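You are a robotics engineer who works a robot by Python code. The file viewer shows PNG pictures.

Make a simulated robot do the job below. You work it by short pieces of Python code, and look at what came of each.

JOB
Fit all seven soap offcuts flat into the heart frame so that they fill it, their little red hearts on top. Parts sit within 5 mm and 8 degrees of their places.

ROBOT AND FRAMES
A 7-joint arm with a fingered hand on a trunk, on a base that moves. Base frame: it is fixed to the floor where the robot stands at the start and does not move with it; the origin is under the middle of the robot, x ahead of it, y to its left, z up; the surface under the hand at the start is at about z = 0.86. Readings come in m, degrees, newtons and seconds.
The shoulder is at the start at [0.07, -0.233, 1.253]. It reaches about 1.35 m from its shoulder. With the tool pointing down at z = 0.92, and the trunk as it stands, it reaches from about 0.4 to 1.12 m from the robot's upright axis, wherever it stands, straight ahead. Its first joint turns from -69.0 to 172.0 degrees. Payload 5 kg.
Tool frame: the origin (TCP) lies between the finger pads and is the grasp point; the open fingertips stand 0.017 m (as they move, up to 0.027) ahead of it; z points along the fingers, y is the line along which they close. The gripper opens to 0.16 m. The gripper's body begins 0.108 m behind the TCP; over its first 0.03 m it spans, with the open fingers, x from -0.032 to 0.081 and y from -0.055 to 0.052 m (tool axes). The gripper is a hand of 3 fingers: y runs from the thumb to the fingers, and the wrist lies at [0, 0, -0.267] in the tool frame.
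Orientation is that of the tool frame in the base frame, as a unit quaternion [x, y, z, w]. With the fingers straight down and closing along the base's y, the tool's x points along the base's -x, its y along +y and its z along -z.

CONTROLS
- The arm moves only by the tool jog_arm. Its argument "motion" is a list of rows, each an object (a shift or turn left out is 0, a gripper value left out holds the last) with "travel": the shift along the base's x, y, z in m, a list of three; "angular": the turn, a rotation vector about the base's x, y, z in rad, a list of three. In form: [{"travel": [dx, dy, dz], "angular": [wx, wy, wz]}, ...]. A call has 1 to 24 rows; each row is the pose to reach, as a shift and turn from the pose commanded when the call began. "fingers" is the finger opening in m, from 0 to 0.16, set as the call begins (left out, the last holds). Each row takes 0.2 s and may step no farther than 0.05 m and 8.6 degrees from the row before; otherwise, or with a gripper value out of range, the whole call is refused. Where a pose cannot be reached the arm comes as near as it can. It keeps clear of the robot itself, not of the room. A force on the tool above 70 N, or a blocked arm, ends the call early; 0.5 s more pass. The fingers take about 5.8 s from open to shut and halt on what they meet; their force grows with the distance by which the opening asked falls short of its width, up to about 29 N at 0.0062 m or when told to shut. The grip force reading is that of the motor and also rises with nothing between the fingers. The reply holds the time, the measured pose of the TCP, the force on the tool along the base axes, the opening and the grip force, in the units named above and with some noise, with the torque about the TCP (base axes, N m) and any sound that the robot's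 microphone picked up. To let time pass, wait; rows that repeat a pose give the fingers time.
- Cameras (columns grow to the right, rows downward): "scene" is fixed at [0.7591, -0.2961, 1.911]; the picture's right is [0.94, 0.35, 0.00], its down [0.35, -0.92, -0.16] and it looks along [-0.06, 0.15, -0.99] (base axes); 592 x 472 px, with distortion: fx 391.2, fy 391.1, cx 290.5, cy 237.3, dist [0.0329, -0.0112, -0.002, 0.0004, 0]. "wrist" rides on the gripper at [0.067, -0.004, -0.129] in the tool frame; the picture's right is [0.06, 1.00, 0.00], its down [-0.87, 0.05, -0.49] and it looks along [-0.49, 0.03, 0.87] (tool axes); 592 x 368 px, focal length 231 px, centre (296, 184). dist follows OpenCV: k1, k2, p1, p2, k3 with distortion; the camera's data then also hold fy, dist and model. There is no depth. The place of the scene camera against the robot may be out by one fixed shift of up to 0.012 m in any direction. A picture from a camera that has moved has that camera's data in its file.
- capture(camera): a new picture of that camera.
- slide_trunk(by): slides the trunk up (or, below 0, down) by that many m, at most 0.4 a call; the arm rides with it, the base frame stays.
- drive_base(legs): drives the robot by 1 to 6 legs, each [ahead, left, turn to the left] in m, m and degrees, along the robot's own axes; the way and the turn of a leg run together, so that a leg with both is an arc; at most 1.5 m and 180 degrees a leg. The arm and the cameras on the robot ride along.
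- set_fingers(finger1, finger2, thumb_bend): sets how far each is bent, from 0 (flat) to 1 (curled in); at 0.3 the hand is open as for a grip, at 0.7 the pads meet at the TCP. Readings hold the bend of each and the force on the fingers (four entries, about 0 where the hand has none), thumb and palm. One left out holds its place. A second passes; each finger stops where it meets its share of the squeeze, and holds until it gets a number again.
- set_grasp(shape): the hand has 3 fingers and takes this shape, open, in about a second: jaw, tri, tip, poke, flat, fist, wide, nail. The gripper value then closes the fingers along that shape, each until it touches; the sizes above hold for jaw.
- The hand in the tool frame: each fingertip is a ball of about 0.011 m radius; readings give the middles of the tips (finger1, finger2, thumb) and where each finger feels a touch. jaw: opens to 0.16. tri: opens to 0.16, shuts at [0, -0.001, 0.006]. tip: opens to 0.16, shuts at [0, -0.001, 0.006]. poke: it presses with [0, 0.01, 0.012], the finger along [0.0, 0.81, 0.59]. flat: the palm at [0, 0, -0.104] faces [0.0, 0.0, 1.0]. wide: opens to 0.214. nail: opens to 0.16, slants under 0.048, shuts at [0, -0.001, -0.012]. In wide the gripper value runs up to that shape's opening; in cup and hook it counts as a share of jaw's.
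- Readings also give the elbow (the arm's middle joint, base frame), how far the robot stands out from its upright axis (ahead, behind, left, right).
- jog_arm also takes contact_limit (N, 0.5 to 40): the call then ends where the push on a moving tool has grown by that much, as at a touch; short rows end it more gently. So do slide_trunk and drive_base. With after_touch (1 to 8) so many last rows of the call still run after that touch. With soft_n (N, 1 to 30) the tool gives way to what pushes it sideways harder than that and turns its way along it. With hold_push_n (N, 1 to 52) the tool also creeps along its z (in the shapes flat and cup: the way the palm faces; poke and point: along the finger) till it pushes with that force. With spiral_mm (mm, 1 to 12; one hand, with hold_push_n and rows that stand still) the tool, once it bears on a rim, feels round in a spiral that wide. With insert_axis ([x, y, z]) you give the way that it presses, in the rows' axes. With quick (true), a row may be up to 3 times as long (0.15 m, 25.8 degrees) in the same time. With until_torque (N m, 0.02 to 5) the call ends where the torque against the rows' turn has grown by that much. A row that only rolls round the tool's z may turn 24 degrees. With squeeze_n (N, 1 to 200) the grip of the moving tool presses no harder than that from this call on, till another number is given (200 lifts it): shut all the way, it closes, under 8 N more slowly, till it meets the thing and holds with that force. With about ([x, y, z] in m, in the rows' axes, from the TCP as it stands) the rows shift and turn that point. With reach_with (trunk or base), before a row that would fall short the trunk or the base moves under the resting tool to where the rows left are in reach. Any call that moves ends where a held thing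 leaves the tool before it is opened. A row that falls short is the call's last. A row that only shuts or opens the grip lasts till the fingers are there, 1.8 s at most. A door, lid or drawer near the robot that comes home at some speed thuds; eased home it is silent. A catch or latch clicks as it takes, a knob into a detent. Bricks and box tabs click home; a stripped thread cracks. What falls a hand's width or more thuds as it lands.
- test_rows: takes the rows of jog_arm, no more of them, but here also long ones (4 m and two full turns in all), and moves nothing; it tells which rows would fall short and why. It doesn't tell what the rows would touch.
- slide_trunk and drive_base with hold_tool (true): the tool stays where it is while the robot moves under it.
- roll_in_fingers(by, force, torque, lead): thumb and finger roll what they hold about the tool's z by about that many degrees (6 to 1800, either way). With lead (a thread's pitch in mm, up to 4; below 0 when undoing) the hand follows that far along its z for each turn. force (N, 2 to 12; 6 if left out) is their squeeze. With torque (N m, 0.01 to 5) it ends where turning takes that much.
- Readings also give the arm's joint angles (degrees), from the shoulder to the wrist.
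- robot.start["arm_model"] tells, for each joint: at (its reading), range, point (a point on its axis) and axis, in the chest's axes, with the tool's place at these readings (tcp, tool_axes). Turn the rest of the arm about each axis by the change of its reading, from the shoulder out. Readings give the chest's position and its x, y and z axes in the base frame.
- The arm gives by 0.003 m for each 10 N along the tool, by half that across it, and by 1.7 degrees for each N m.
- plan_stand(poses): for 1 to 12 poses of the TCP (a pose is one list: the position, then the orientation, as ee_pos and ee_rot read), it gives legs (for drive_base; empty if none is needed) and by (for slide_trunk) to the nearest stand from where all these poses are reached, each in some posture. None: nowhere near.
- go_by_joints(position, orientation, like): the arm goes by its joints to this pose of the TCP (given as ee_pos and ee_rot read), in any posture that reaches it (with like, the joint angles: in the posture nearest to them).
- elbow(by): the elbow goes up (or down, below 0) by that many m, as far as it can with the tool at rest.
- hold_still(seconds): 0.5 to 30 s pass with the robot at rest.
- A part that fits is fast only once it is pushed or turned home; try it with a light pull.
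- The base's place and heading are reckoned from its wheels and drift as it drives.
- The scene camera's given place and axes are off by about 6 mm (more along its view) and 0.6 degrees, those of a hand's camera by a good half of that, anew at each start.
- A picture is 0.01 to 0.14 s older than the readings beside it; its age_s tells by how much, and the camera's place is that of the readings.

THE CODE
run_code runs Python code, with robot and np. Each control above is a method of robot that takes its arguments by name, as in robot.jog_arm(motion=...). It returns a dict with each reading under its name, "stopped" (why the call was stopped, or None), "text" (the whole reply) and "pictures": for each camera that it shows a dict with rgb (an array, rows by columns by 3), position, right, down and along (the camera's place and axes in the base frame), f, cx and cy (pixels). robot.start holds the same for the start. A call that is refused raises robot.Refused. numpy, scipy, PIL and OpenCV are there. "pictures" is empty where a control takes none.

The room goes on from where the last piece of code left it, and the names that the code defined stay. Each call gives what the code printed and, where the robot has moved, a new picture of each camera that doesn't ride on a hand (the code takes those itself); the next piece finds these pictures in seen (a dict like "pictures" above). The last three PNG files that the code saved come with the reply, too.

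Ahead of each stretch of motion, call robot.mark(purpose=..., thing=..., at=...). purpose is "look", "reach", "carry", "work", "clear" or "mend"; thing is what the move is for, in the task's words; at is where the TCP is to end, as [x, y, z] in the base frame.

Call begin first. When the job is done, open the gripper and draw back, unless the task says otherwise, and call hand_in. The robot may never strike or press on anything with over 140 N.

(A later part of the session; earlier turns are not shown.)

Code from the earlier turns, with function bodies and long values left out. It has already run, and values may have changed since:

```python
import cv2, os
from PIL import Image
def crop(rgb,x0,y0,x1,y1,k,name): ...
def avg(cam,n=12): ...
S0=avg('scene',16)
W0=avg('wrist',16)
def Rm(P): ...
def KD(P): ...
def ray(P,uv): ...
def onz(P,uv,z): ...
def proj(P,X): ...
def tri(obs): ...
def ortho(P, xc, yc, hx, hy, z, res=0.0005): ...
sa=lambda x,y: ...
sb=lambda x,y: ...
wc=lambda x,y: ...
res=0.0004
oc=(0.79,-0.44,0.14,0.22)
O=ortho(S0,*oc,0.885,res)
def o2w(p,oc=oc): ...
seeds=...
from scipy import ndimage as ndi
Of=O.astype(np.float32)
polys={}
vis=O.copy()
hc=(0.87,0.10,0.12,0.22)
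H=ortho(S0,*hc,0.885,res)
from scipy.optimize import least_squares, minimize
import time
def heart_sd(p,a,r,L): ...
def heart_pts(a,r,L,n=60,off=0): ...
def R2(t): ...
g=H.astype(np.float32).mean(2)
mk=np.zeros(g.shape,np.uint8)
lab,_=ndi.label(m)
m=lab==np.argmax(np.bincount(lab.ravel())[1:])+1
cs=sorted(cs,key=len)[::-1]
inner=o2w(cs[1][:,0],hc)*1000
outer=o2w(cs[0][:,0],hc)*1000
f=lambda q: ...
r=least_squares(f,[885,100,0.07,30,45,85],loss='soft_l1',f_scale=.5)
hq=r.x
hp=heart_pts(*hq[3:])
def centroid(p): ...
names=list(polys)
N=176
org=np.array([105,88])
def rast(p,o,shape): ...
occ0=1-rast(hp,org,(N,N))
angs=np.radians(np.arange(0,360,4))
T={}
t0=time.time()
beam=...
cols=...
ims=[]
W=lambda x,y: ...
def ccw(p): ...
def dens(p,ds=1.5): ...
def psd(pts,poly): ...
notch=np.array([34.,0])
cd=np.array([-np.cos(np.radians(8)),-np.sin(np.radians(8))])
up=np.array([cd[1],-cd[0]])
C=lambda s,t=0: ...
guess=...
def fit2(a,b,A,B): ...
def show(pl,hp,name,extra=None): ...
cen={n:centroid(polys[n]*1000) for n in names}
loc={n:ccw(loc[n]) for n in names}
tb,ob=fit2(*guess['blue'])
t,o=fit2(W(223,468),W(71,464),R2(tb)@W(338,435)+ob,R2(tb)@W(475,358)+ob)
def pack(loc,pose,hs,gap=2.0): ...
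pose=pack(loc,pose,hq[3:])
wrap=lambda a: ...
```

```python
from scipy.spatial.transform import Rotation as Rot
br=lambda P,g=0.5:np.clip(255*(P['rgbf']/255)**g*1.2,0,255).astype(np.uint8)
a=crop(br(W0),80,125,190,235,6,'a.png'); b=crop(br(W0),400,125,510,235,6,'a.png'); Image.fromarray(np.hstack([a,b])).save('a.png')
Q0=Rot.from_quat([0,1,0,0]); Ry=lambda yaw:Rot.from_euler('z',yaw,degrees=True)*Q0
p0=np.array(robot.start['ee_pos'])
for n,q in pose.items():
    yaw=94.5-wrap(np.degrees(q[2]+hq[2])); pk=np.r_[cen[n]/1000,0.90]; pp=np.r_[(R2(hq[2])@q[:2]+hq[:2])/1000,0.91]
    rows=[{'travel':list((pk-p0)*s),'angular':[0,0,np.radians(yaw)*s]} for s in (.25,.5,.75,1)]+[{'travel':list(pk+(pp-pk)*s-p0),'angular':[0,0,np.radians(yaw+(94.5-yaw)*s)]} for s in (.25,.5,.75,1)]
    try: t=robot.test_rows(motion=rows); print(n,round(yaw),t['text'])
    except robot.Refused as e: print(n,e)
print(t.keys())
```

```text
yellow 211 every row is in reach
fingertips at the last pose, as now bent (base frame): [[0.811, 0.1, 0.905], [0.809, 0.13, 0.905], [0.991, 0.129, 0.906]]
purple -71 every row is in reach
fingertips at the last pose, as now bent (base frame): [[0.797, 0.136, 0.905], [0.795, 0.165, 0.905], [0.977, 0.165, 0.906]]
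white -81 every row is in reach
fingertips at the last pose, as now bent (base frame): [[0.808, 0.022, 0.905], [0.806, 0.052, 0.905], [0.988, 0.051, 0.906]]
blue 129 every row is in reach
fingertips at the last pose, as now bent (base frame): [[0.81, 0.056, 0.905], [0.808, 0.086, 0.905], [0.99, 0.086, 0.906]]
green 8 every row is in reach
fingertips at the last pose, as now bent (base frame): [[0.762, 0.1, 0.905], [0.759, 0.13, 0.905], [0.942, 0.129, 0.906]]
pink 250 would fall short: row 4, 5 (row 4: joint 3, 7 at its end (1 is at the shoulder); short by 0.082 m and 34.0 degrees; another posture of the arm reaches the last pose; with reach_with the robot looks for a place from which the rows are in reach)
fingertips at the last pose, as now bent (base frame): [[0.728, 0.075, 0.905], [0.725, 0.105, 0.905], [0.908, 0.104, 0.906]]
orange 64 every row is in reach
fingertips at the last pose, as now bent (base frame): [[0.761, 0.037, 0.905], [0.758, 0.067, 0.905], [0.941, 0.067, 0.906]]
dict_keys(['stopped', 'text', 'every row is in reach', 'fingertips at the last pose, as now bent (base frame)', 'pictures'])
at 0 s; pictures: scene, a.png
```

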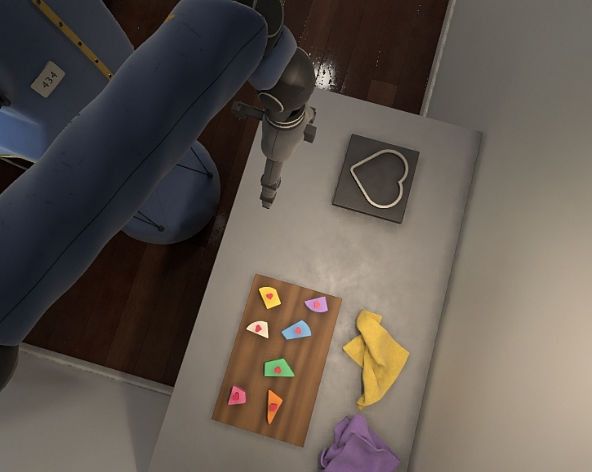

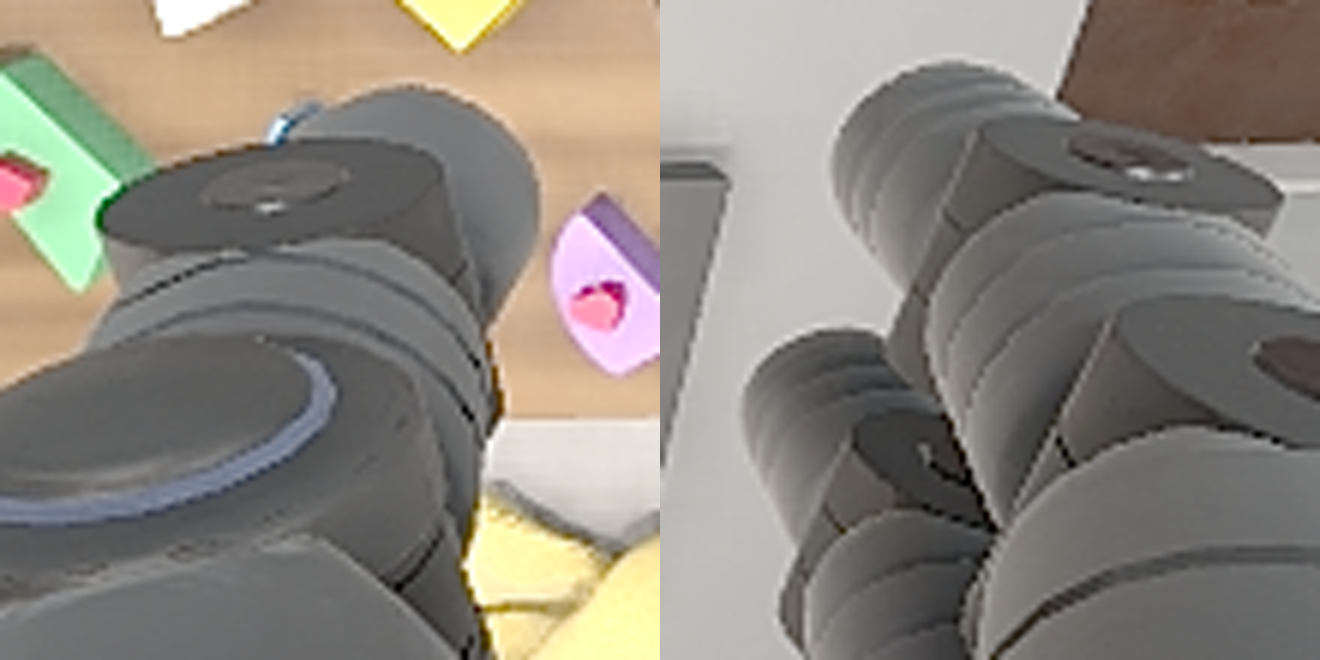

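```python
from scipy.interpolate import CubicSpline, PchipInterpolator
cmd={'p':np.array(robot.start['ee_pos']),'yaw':0.0}
last=robot.start
def brief(r):
    print({k:r.get(k) for k in ['stopped','t','ee_pos','ee_rot','wrist_force','wrist_torque','width','gripper_force','finger forces','fingertips','joint angles']})
def send(pts,**kw):
    global last
    rows=[{'travel':[float(v) for v in np.array(p[:3])-cmd['p']],'angular':[0,0,float(np.radians(p[3]-cmd['yaw']))]} for p in pts]
    if 'fingers' in kw and FING_ROW:
        rows[0]['fingers']=kw.pop('fingers')
    last=robot.jog_arm(motion=rows,**kw)
    if last['stopped']: print('STOPPED',last['stopped']); cmd['p']=np.array(last['ee_pos']); cmd['yaw']=pts[-1][3]
    else: cmd['p']=np.array(pts[-1][:3],float); cmd['yaw']=pts[-1][3]
    return last
FING_ROW=False
def path(way,vmax=0.045,wmax=8.2,nmin=2):
    # bezier through control points (x,y,z,yaw), eased at both ends
    Cp=np.array([np.r_[cmd['p'],cmd['yaw']]]+[list(w) for w in way],float); u=np.linspace(0,1,600)[:,None]
    from math import comb
    k=len(Cp)-1; B=sum(comb(k,i)*u**i*(1-u)**(k-i)*Cp[i] for i in range(k+1))
    d=np.diff(B,axis=0); s=np.r_[0,np.cumsum(np.maximum(np.linalg.norm(d[:,:3],axis=1)/vmax,np.abs(d[:,3])/wmax))]
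    n=nmin
    while True:
        i=np.arange(n); v=np.minimum(1,np.minimum(i+1,n-i)/2.6)
        if v.sum()>=s[-1]: break
        n+=1
    t=np.cumsum(v)/v.sum()*s[-1]
    return np.array([np.interp(t,s,B[:,j]) for j in range(4)]).T
views=[]
def snap(tag,n=10):
    P=avg('wrist',n); P['tag']=tag; P['read']={k:v for k,v in last.items() if k not in('pictures','arm_model')}; P['cmd']=(cmd['p'].copy(),cmd['yaw']); views.append(P); return P
W0['tag']='start'; W0['read']=robot.start; W0['cmd']=(cmd['p'].copy(),0.); views.append(W0)
robot.mark(purpose='reach',thing='blue soap offcut',at=[0.802,-0.364,0.90])
last=robot.set_grasp(shape='tip'); brief(last)
pts=path([(0.765,-0.30,1.085,45)]); print(len(pts))
brief(send(pts,fingers=0.026)); V1=snap('in1')
pts=path([(0.80,-0.362,1.03,100),(0.802,-0.364,0.975,129)]); print(len(pts))
brief(send(pts)); V2=snap('blue_hover')
print(last['text'])
crop(V1['rgb'],0,0,592,368,2,'a.png');crop(V2['rgb'],0,0,592,368,2,'b.png');
```

```text
{'stopped': None, 't': 0.9, 'ee_pos': [0.6611, -0.0378, 1.197], 'ee_rot': [0.0, 1.0, 0.001, -0.002], 'wrist_force': [0.2, -0.1, 0.2], 'wrist_torque': [-0.02, 0.0, 0.0], 'width': 0.16, 'gripper_force': 0.0, 'finger forces': [0.0, 0.0, 0.0, 0.1, 0.0, 0.1], 'fingertips': [[0.0148, 0.0901, 0.0076], [-0.015, 0.0902, 0.0068], [0.0001, -0.092, 0.0048]], 'joint angles': [127.3, 25.1, -101.6, 109.1, -83.7, 33.1, 82.4]}
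9
{'stopped': None, 't': 3.9, 'ee_pos': [0.7634, -0.2999, 1.087], 'ee_rot': [-0.381, 0.925, -0.001, -0.001], 'wrist_force': [-0.2, 0.1, 0.4], 'wrist_torque': [0.02, 0.0, 0.03], 'width': 0.0258, 'gripper_force': 0.1, 'finger forces': [0.0, 0.0, 0.0, 0.1, 0.0, 0.0], 'fingertips': [[0.0152, 0.0235, 0.0057], [-0.0151, 0.0223, 0.0067], [0.0001, -0.0246, 0.0052]], 'joint angles': [132.7, 37.9, -131.3, 103.5, -70.9, 28.5, 13.3]}
12
{'stopped': None, 't': 6.8, 'ee_pos': [0.8001, -0.3615, 0.9758], 'ee_rot': [0.903, -0.43, -0.001, 0.0], 'wrist_force': [-0.6, 0.0, 0.7], 'wrist_torque': [0.0, -0.05, 0.03], 'width': 0.0258, 'gripper_force': 0.2, 'finger forces': [0.0, 0.0, 0.0, 0.0, 0.0, 0.1], 'fingertips': [[0.0152, 0.0235, 0.0057], [-0.0151, 0.0223, 0.0067], [0.0001, -0.0246, 0.0052]], 'joint angles': [121.8, 42.4, -130.0, 97.9, -69.7, 20.0, -78.0]}
t: 6.8
ee_pos: [0.8001, -0.3615, 0.9758]
ee_rot: [0.903, -0.43, -0.001, 0.0]
wrist_force: [-0.6, 0.0, 0.7]
wrist_torque: [0.0, -0.05, 0.03]
width: 0.0258
gripper_force: 0.2
shape: tip
bend: [0.64, 0.64, 0.63]
finger forces: [0.0, 0.0, 0.0, 0.0, 0.0, 0.1]
fingertips: [[0.0152, 0.0235, 0.0057], [-0.0151, 0.0223, 0.0067], [0.0001, -0.0246, 0.0052]]
joint angles: [121.8, 42.4, -130.0, 97.9, -69.7, 20.0, -78.0]
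elbow: [0.4508, -0.5925, 1.4622]
joints allow a turn about the tool's z of: [250.0, -90.0]
trunk travel left (down, up): [-0.643, 0.297]
robot x, y, heading: [-0.0003, 0.0016, 0.0]
stands out: [0.871, 0.28, 0.28, 0.699]
chest position: [0.0043, -0.0059, 1.2531]
chest axes: [[1.0, 0.0, -0.0045], [0.0, 1.0, 0.0044], [0.0045, -0.0044, 1.0]]
at 7 s; pictures: scene, a.png, b.png
```

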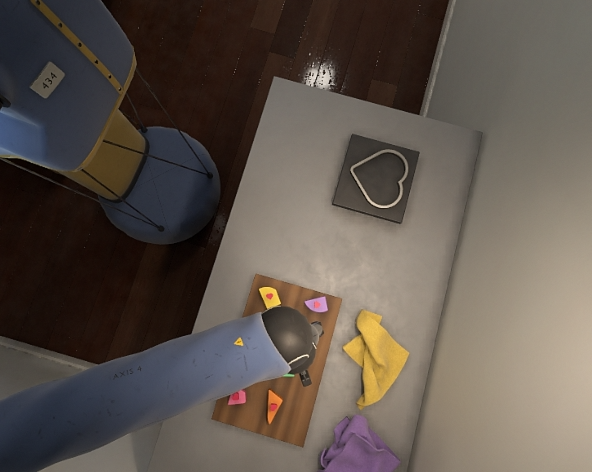

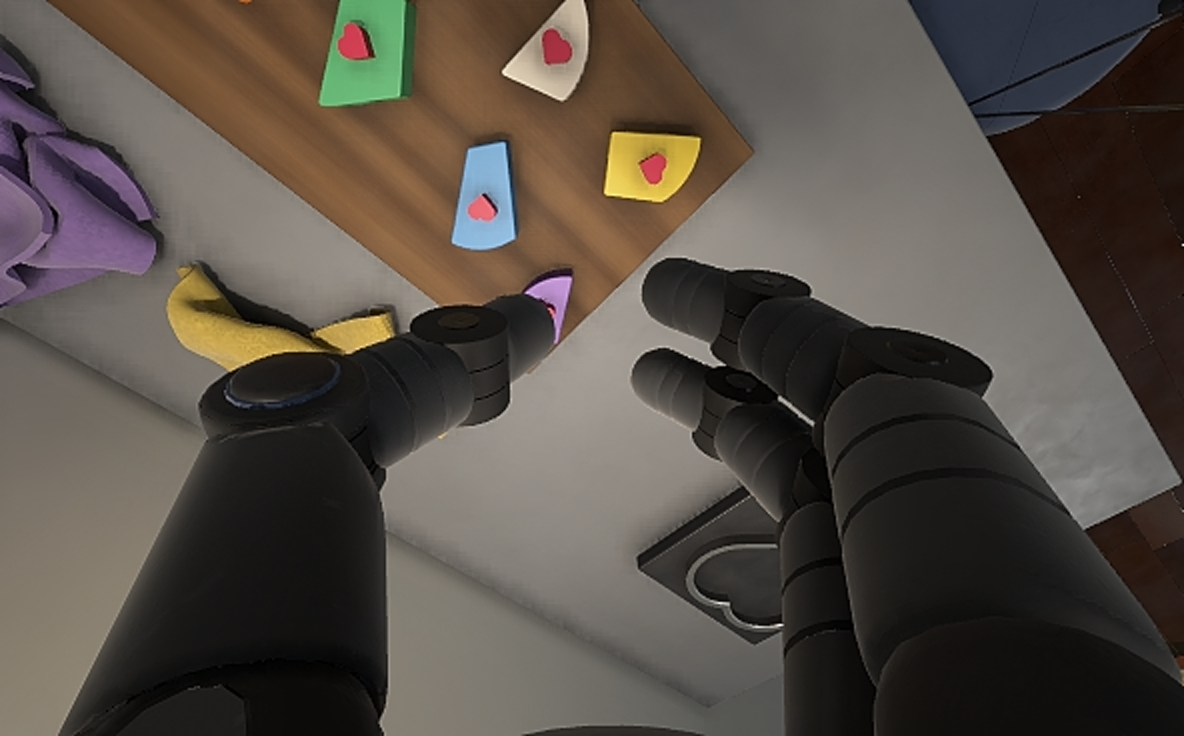

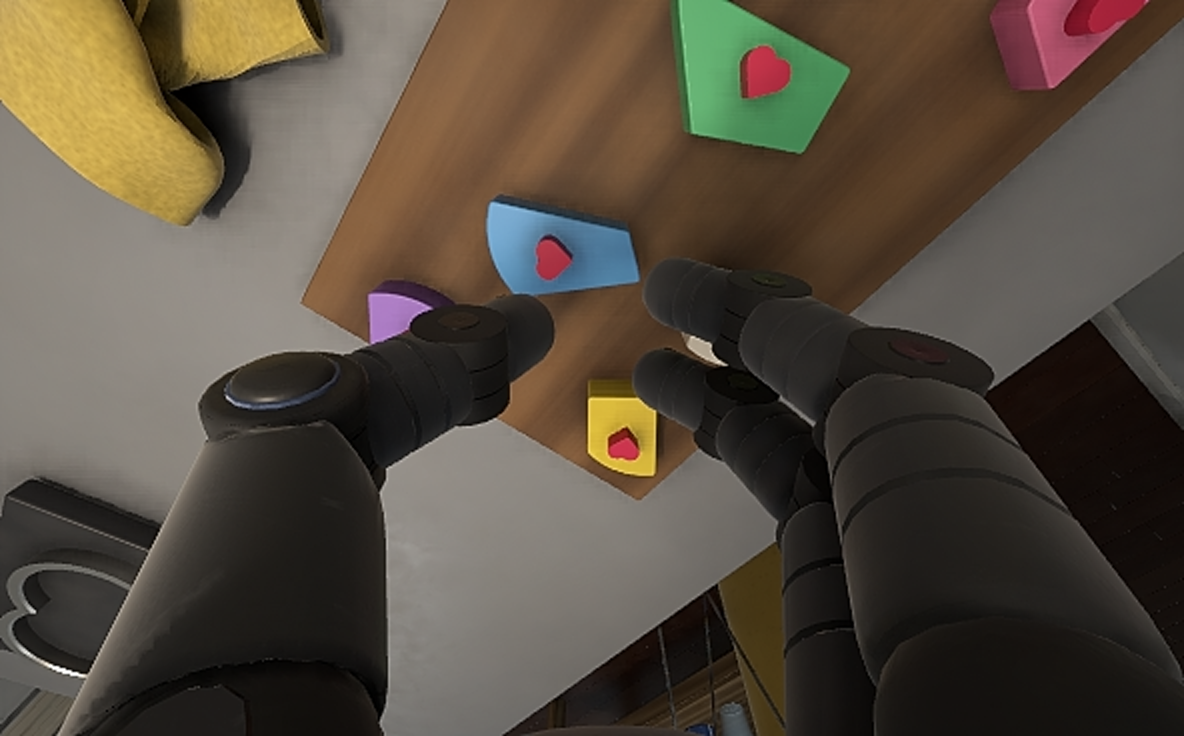

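```python
def corr(P,x):
    R=Rm(P); Q=dict(P); Q['position']=P['position']+R@x[:3]; R=R@Rot.from_rotvec(x[3:6]).as_matrix(); Q['right'],Q['down'],Q['along']=R.T; return Q
obs={'board1':{'S':sa(306,50),0:wc(358,164),1:wc(753,151),2:wc(640,500)},
'board2':{'S':sa(823,203),0:wc(413,387),2:wc(302,301)},
'plate1':{'S':sb(259,70),0:wc(823,309)},'plate2':{'S':sb(97,628),0:wc(621,314),1:wc(637,565)},'plate3':{'S':sb(797,214),0:wc(789,456)},'plate4':{'S':sb(650,780),0:wc(619,458),1:wc(757,645),2:wc(4,497)},
'tip':{'S':sb(255,352),0:wc(721,339)},'notch':{'S':sb(640,462),0:wc(710,441),1:wc(727,606),2:wc(27,612)},
'y1':{'S':sa(377,265),0:wc(279.5,236.5),1:wc(611,130.5),2:wc(655,398)},'y2':{'S':sa(457,232),0:wc(313,267),1:wc(604.5,194),2:wc(588,397)},'y3':{0:wc(312,193.5),1:wc(700,137),2:wc(655,476)},
'b1':{'S':sa(458,403),1:wc(505,141.5),2:wc(639,281)},'b2':{'S':sa(491,449),1:wc(468,145),2:wc(629,232)},'b3':{'S':sa(637,425),1:wc(451.5,243),2:wc(490,202)},
'g1':{'S':sa(472,560),1:wc(401,97),2:wc(691,134)},'g2':{'S':sa(359,588),0:wc(160,273),2:wc(802,153)},'g3':{'S':sa(356,667),0:wc(132.5,283),2:wc(850,70)},'g4':{'S':sa(540,668),0:wc(187,347),1:wc(318,105)},
'w1':{'S':sa(382,440),0:wc(215.5,263),1:wc(502,72)},'w2':{0:wc(248,247),1:wc(563,101)}}
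on=list(obs); X0=np.array([tri([((S0 if k=='S' else views[k]),uv) for k,uv in obs[n].items()])[0] for n in on])
def f(x):
    cams={i:corr(views[i],x[:6]) for i in range(3)}; cams['S']=corr(S0,x[6:12]); X=x[12:].reshape(-1,3); o=[]
    for n,Xi in zip(on,X):
        for k,uv in obs[n].items(): o+=list((proj(cams[k],Xi)[0]-uv)/0.4)
    return np.r_[o,x[:3]/0.003,x[3:6]/0.006,x[6:9]/0.01,x[9:12]/0.01]
r=least_squares(f,np.r_[np.zeros(12),X0.ravel()],loss='soft_l1',x_scale=0.001)
xw=r.x[:6].copy(); xs=r.x[6:12].copy(); PT=dict(zip(on,r.x[12:].reshape(-1,3)))
print(xw[:3]*1000,np.degrees(xw[3:]),xs[:3]*1000,np.degrees(xs[3:]),np.std(r.fun)*.4)
print(np.sqrt(np.diag(np.linalg.inv(r.jac.T@r.jac)))[:12]*1000)
for n in on: print(n,PT[n].round(4))
im=crop(br(V2),220,80,380,220,7,'a.png')
def toolpose(P):
    Rc=np.array(Rct); R=Rm(P)@Rc.T; return P['position']-R@pct,R
Rs=[Rot.from_quat(v['read']['ee_rot']).as_matrix() for v in views]
Rct=Rot.from_matrix([R.T@Rm(v) for R,v in zip(Rs,views)]).mean().as_matrix(); pct=np.mean([R.T@(v['position']-v['read']['ee_pos']) for R,v in zip(Rs,views)],0)
print([R.T@(v['position']-v['read']['ee_pos']) for R,v in zip(Rs,views)],Rct)
print([robot.capture(camera='wrist')['pictures']['wrist']['position'] for _ in range(4)])
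p,R=toolpose(V2); Pc=corr(V2,xw)
for ft in last['fingertips']:
    c=p+R@ft; d=c-Pc['position']; d/=np.linalg.norm(d); e1=np.cross(d,[0,0,1]); e1/=np.linalg.norm(e1); e2=np.cross(d,e1); t=np.linspace(0,6.28,40)[:,None]
    uv=proj(Pc,c+0.011*(np.cos(t)*e1+np.sin(t)*e2)); cv2.polylines(im,[np.round((uv-[220,80]+.5)*7-.5).astype(np.int32)],True,(0,255,0),1)
Image.fromarray(im).save('a.png')
```

```text
[-0.03512578  6.95485416  2.43961404] [ 0.25150077 -0.10625165 -0.17485138] [ 4.20369048 -2.94951495 -2.98454881] [ 0.21462973  0.51005861 -0.56819721] 9.643128579842978
[0.49678252 2.46757528 3.9267494  3.0091854  1.15923536 2.1476526
 7.76227755 6.5901919  4.85018294 6.05710615 7.45193558 3.28171477]
board1 [ 0.6586 -0.255   0.8696]
board2 [ 0.8963 -0.2343  0.8698]
plate1 [0.7653 0.2033 0.8828]
plate2 [ 0.7856 -0.003   0.8825]
plate3 [0.9559 0.2193 0.8853]
plate4 [0.9737 0.0129 0.8851]
tip [0.7981 0.1001 0.8996]
notch [0.9308 0.114  0.8949]
y1 [ 0.7236 -0.3289  0.8921]
y2 [ 0.7509 -0.304   0.8919]
y3 [ 0.6834 -0.2899  0.8923]
b1 [ 0.7773 -0.3691  0.8918]
b2 [ 0.7969 -0.3825  0.8919]
b3 [ 0.8512 -0.3502  0.8928]
g1 [ 0.8064 -0.4275  0.8926]
g2 [ 0.7666 -0.4545  0.8917]
g3 [ 0.7779 -0.4837  0.8933]
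g4 [ 0.8484 -0.4586  0.8909]
w1 [ 0.7518 -0.3954  0.894 ]
w2 [ 0.7348 -0.3608  0.8927]
[array([ 0.06631669, -0.00504165, -0.12904611]), array([ 0.06586476, -0.00471227, -0.12772348]), array([ 0.06795382, -0.00391134, -0.12812631])] [[ 6.17639943e-02 -8.69526629e-01 -4.90008828e-01]
 [ 9.98090739e-01  5.36635940e-02  3.05793405e-02]
 [-2.93916076e-04 -4.90961975e-01  8.71180953e-01]]
[array([ 0.8462, -0.4119,  1.1038]), array([ 0.8462, -0.4119,  1.1038]), array([ 0.8462, -0.4119,  1.1038]), array([ 0.8462, -0.4119,  1.1038])]
at 7 s; pictures: a.png
```

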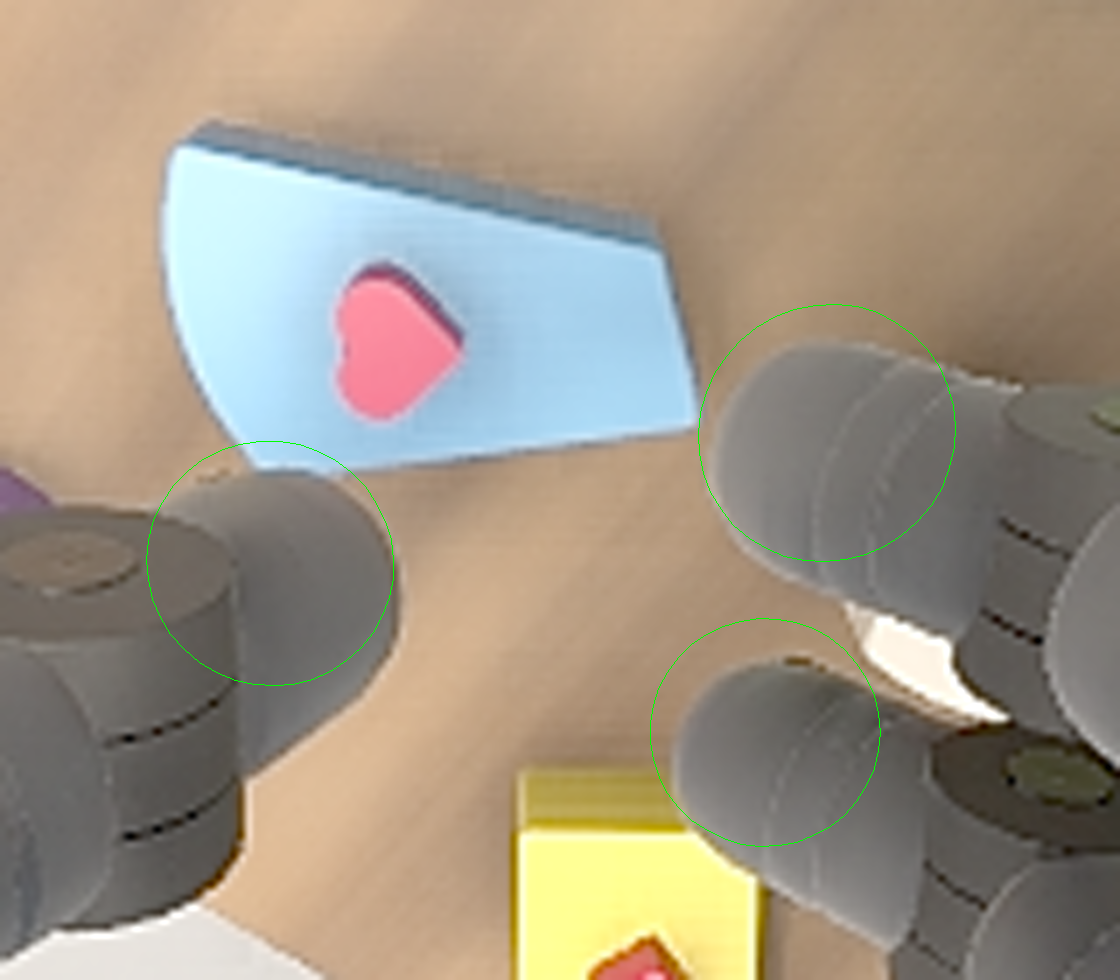

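```python
cams={i:corr(views[i],xw) for i in range(3)}; cams['S']=corr(S0,xs)
for n in on:
    e={k:(proj(cams[k],PT[n])[0]-uv).round(1).tolist() for k,uv in obs[n].items()}
    if max(np.abs(v).max() for v in e.values())>0.9: print(n,e)
def samp(img,uv):
    uv=np.asarray(uv,np.float32); sh=uv.shape[:-1]
    return np.stack([ndi.map_coordinates(img[...,c],[uv[...,1].ravel(),uv[...,0].ravel()],order=1,mode='nearest') for c in range(img.shape[2])],-1).reshape(*sh,-1)
def edge(img,uv,nr,rng=3,sig=None):
    ts=np.arange(-rng-1.5,rng+1.51,0.25); tg=np.c_[-nr[:,1],nr[:,0]]
    pr=sum(samp(img,uv[:,None]+nr[:,None]*ts[None,:,None]+o*tg[:,None]) for o in(-.8,0,.8))/3
    gm=np.linalg.norm(ndi.gaussian_filter1d(pr,2.0,axis=1,order=1),axis=2)*4
    sc=gm*np.exp(-ts**2/(2*(sig or rng)**2))*(np.abs(ts)<=rng)
    pk=np.zeros_like(gm,bool); pk[:,1:-1]=(gm[:,1:-1]>=gm[:,:-2])&(gm[:,1:-1]>=gm[:,2:])
    i=np.clip((sc*pk).argmax(1),1,len(ts)-2); k=np.arange(len(uv)); a,b,c=gm[k,i-1],gm[k,i],gm[k,i+1]
    t=ts[i]+0.25*np.clip(0.5*(a-c)/np.minimum(a-2*b+c,-1e-6),-.5,.5)
    return t,b*((sc*pk).max(1)>0),pr[k,np.maximum(i-6,0)],pr[k,np.minimum(i+6,len(ts)-1)]
ca=lambda x,y:np.array([220+(x+.5)/7-.5,80+(y+.5)/7-.5])
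tipsil=[]
im=crop(br(V2),220,80,380,220,7,'a.png')
for c,rad,a0,a1 in [(ca(835,465),17.3,120,275),(ca(782,768),15.3,130,275),(ca(280,590),17,-85,45)]:
    t=np.radians(np.arange(a0,a1,6)); nr=np.c_[np.cos(t),np.sin(t)]; uv=c+rad*nr; d,s,_,_=edge(V2['rgbf'],uv,nr,2); uv=(uv+nr*d[:,None])[s>8]; tipsil.append(uv)
    for q in uv: cv2.circle(im,tuple(np.round((q-[220,80]+.5)*7-.5).astype(int).tolist()),2,(0,255,0),-1)
Image.fromarray(im).save('a.png')
pct=np.array([0.0668,-0.0043,-0.1287])
CT=dict(V2); CT['position']=pct; CT['right'],CT['down'],CT['along']=Rct.T
FT2=np.array(V2['read']['fingertips'])
def tipres(x,rad):
    Pc=corr(CT,x); return np.concatenate([np.linalg.norm(np.cross(ray(Pc,uv),ft-Pc['position']),axis=1)-rr for uv,ft,rr in zip(tipsil,FT2,[rad[0],rad[0],rad[1]])])
r=least_squares(lambda x:np.r_[tipres(x[:6],x[6:])/0.0004,x[:3]/.003,x[3:6]/.006,(x[6:]-.011)/.001],np.r_[np.zeros(6),.011,.011],x_scale=.001)
print(r.x*1000,np.std(r.fun[:-8])*.4)
del obs['plate4'][2]; obs['plate3'][2]=wc(4,497)
for k in ['plate3','plate4']: print(k,proj(cams[2],PT[k])*2,proj(cams[2],PT[k]-[0,0,.02])*2)
```

```text
plate2 {'S': [1.4, 0.1], 0: [-0.0, 0.6], 1: [73.9, -46.5]}
plate4 {'S': [0.3, 0.2], 0: [0.3, 0.3], 1: [-58.8, -37.3], 2: [0.1, 0.7]}
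[  0.5737864    2.58514321   7.13796407   0.13798285 -12.25483018
   3.7588132   10.03863893  11.64566919] 0.3309559959052521
plate3 [[-26.78227519 645.12042632]] [[5.20342885e-01 6.21577027e+02]]
plate4 [[  3.75833625 497.87087561]] [[ 36.25930563 476.5147294 ]]
at 7 s; pictures: a.png
```

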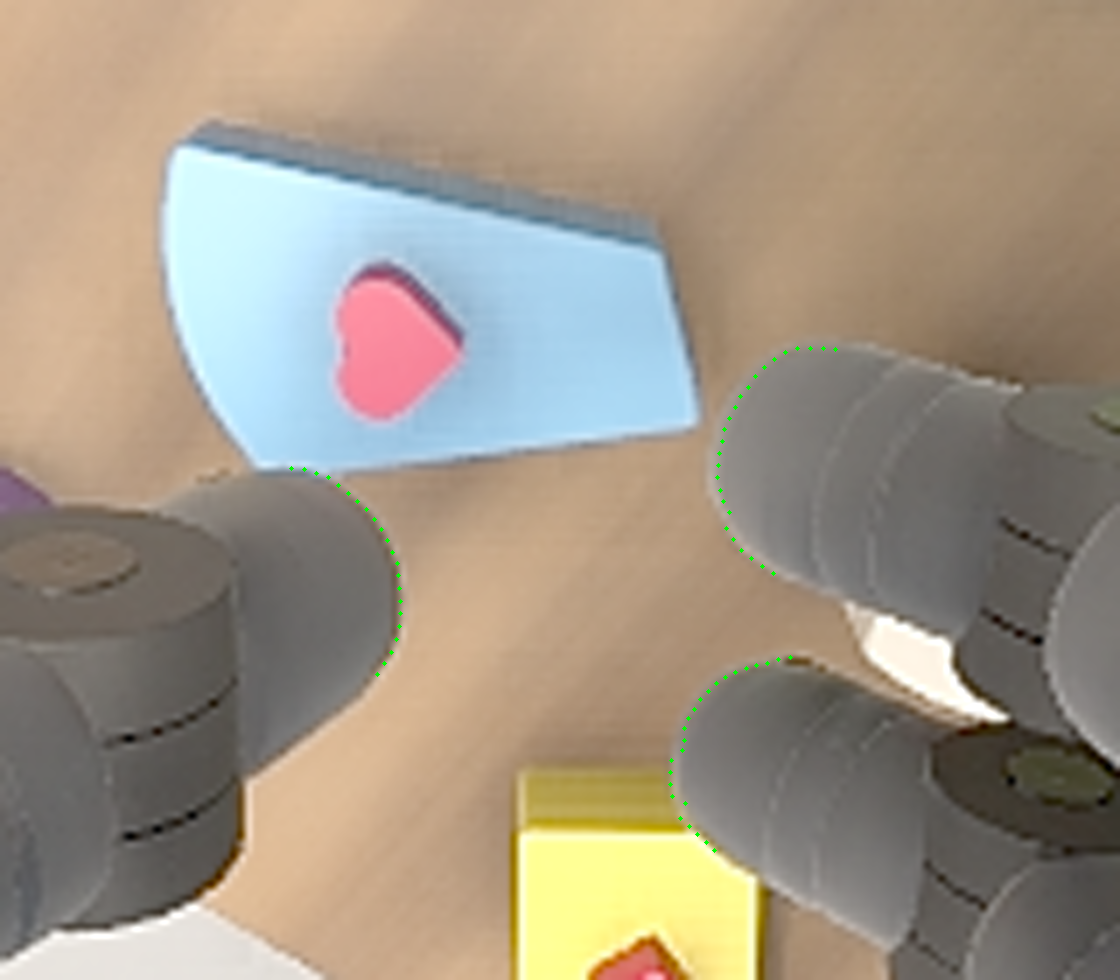

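```python
obs['plate2'].pop(1); obs['plate3'].pop(2); obs['plate4'][2]=wc(4,497); obs['plate4'][1]=wc(637,565); obs['plate3'][1]=wc(757,645)
X0=np.array([PT[n] for n in on])
grp=[[n for n in on if n.startswith('board')],[n for n in on if n.startswith('plate')],['tip','notch'],[n for n in on if len(n)==2]]
def f(x):
    cams={i:corr(views[i],x[:6]+x[12+6*i:18+6*i]) for i in range(3)}; cams['S']=corr(S0,x[6:12]); X=x[32:].reshape(-1,3); o=[]
    for n,Xi in zip(on,X):
        for k,uv in obs[n].items(): o+=list((proj(cams[k],Xi)[0]-uv)/0.4)
    for g_ in grp: z=np.array([X[on.index(n),2] for n in g_]); o+=list((z-z.mean())/0.0002)
    return np.r_[o,x[:3]/0.004,x[3:6]/0.006,x[6:9]/0.01,x[9:12]/0.01,x[12:30]/np.tile([.0005]*3+[.0015]*3,3),tipres(x[:6],x[30:32])/0.003,(x[30:32]-.011)/.001]
r=least_squares(f,np.r_[np.zeros(30),.011,.011,X0.ravel()],loss='soft_l1',x_scale=0.001)
xw=r.x[:6].copy(); xs=r.x[6:12].copy(); PT=dict(zip(on,r.x[32:].reshape(-1,3)))
np.set_printoptions(precision=4,suppress=True,linewidth=160)
print(xw[:3]*1000,np.degrees(xw[3:]),xs[:3]*1000,np.degrees(xs[3:]),np.std(r.fun)*.4, r.x[30:32]); print(r.x[12:30].reshape(3,6)*1000)
print(np.sqrt(np.diag(np.linalg.inv(r.jac.T@r.jac)))[:12]*1000)
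for n in on: print(n,PT[n].round(4))
vx0=r.x[12:30].reshape(3,6).copy()
crop(br(V2),0,230,100,350,8,'a.png'); crop(br(V1),305,230,405,335,8,'b.png');
```

```text
[-0.7655  2.6952  6.7474] [-0.0407 -0.0851 -0.0839] [ 5.0121 -1.371   1.4567] [ 0.251   0.5031 -0.5201] 0.22149269087871018 [0.01   0.0115]
[[ 0.0889 -0.1032  0.1904  0.2848  0.5486 -0.6312]
 [-0.0628  0.2548 -0.1546 -0.6271 -0.0453  0.0337]
 [ 0.216  -0.0323  0.0189  0.1735 -0.2337  0.492 ]]
[0.7595 0.8175 2.451  2.688  2.2342 3.6843 7.9206 6.4808 4.3707 5.9817 7.6548 4.3451]
board1 [ 0.6592 -0.2547  0.8644]
board2 [ 0.8971 -0.2347  0.8644]
plate1 [0.7657 0.2025 0.8795]
plate2 [ 0.7835 -0.0038  0.8795]
plate3 [0.9568 0.2201 0.8796]
plate4 [0.9754 0.0116 0.8795]
tip [0.8001 0.1015 0.8903]
notch [0.9321 0.1143 0.8903]
y1 [ 0.724  -0.3289  0.8866]
y2 [ 0.7515 -0.304   0.8866]
y3 [ 0.6838 -0.2896  0.8866]
b1 [ 0.7779 -0.3693  0.8866]
b2 [ 0.7975 -0.3826  0.8866]
b3 [ 0.8519 -0.3504  0.8866]
g1 [ 0.8069 -0.4277  0.8866]
g2 [ 0.7672 -0.4545  0.8865]
g3 [ 0.7781 -0.4842  0.8866]
g4 [ 0.8484 -0.4582  0.8865]
w1 [ 0.7524 -0.3959  0.8866]
w2 [ 0.7353 -0.3609  0.8866]
at 7 s; pictures: a.png, b.png
```

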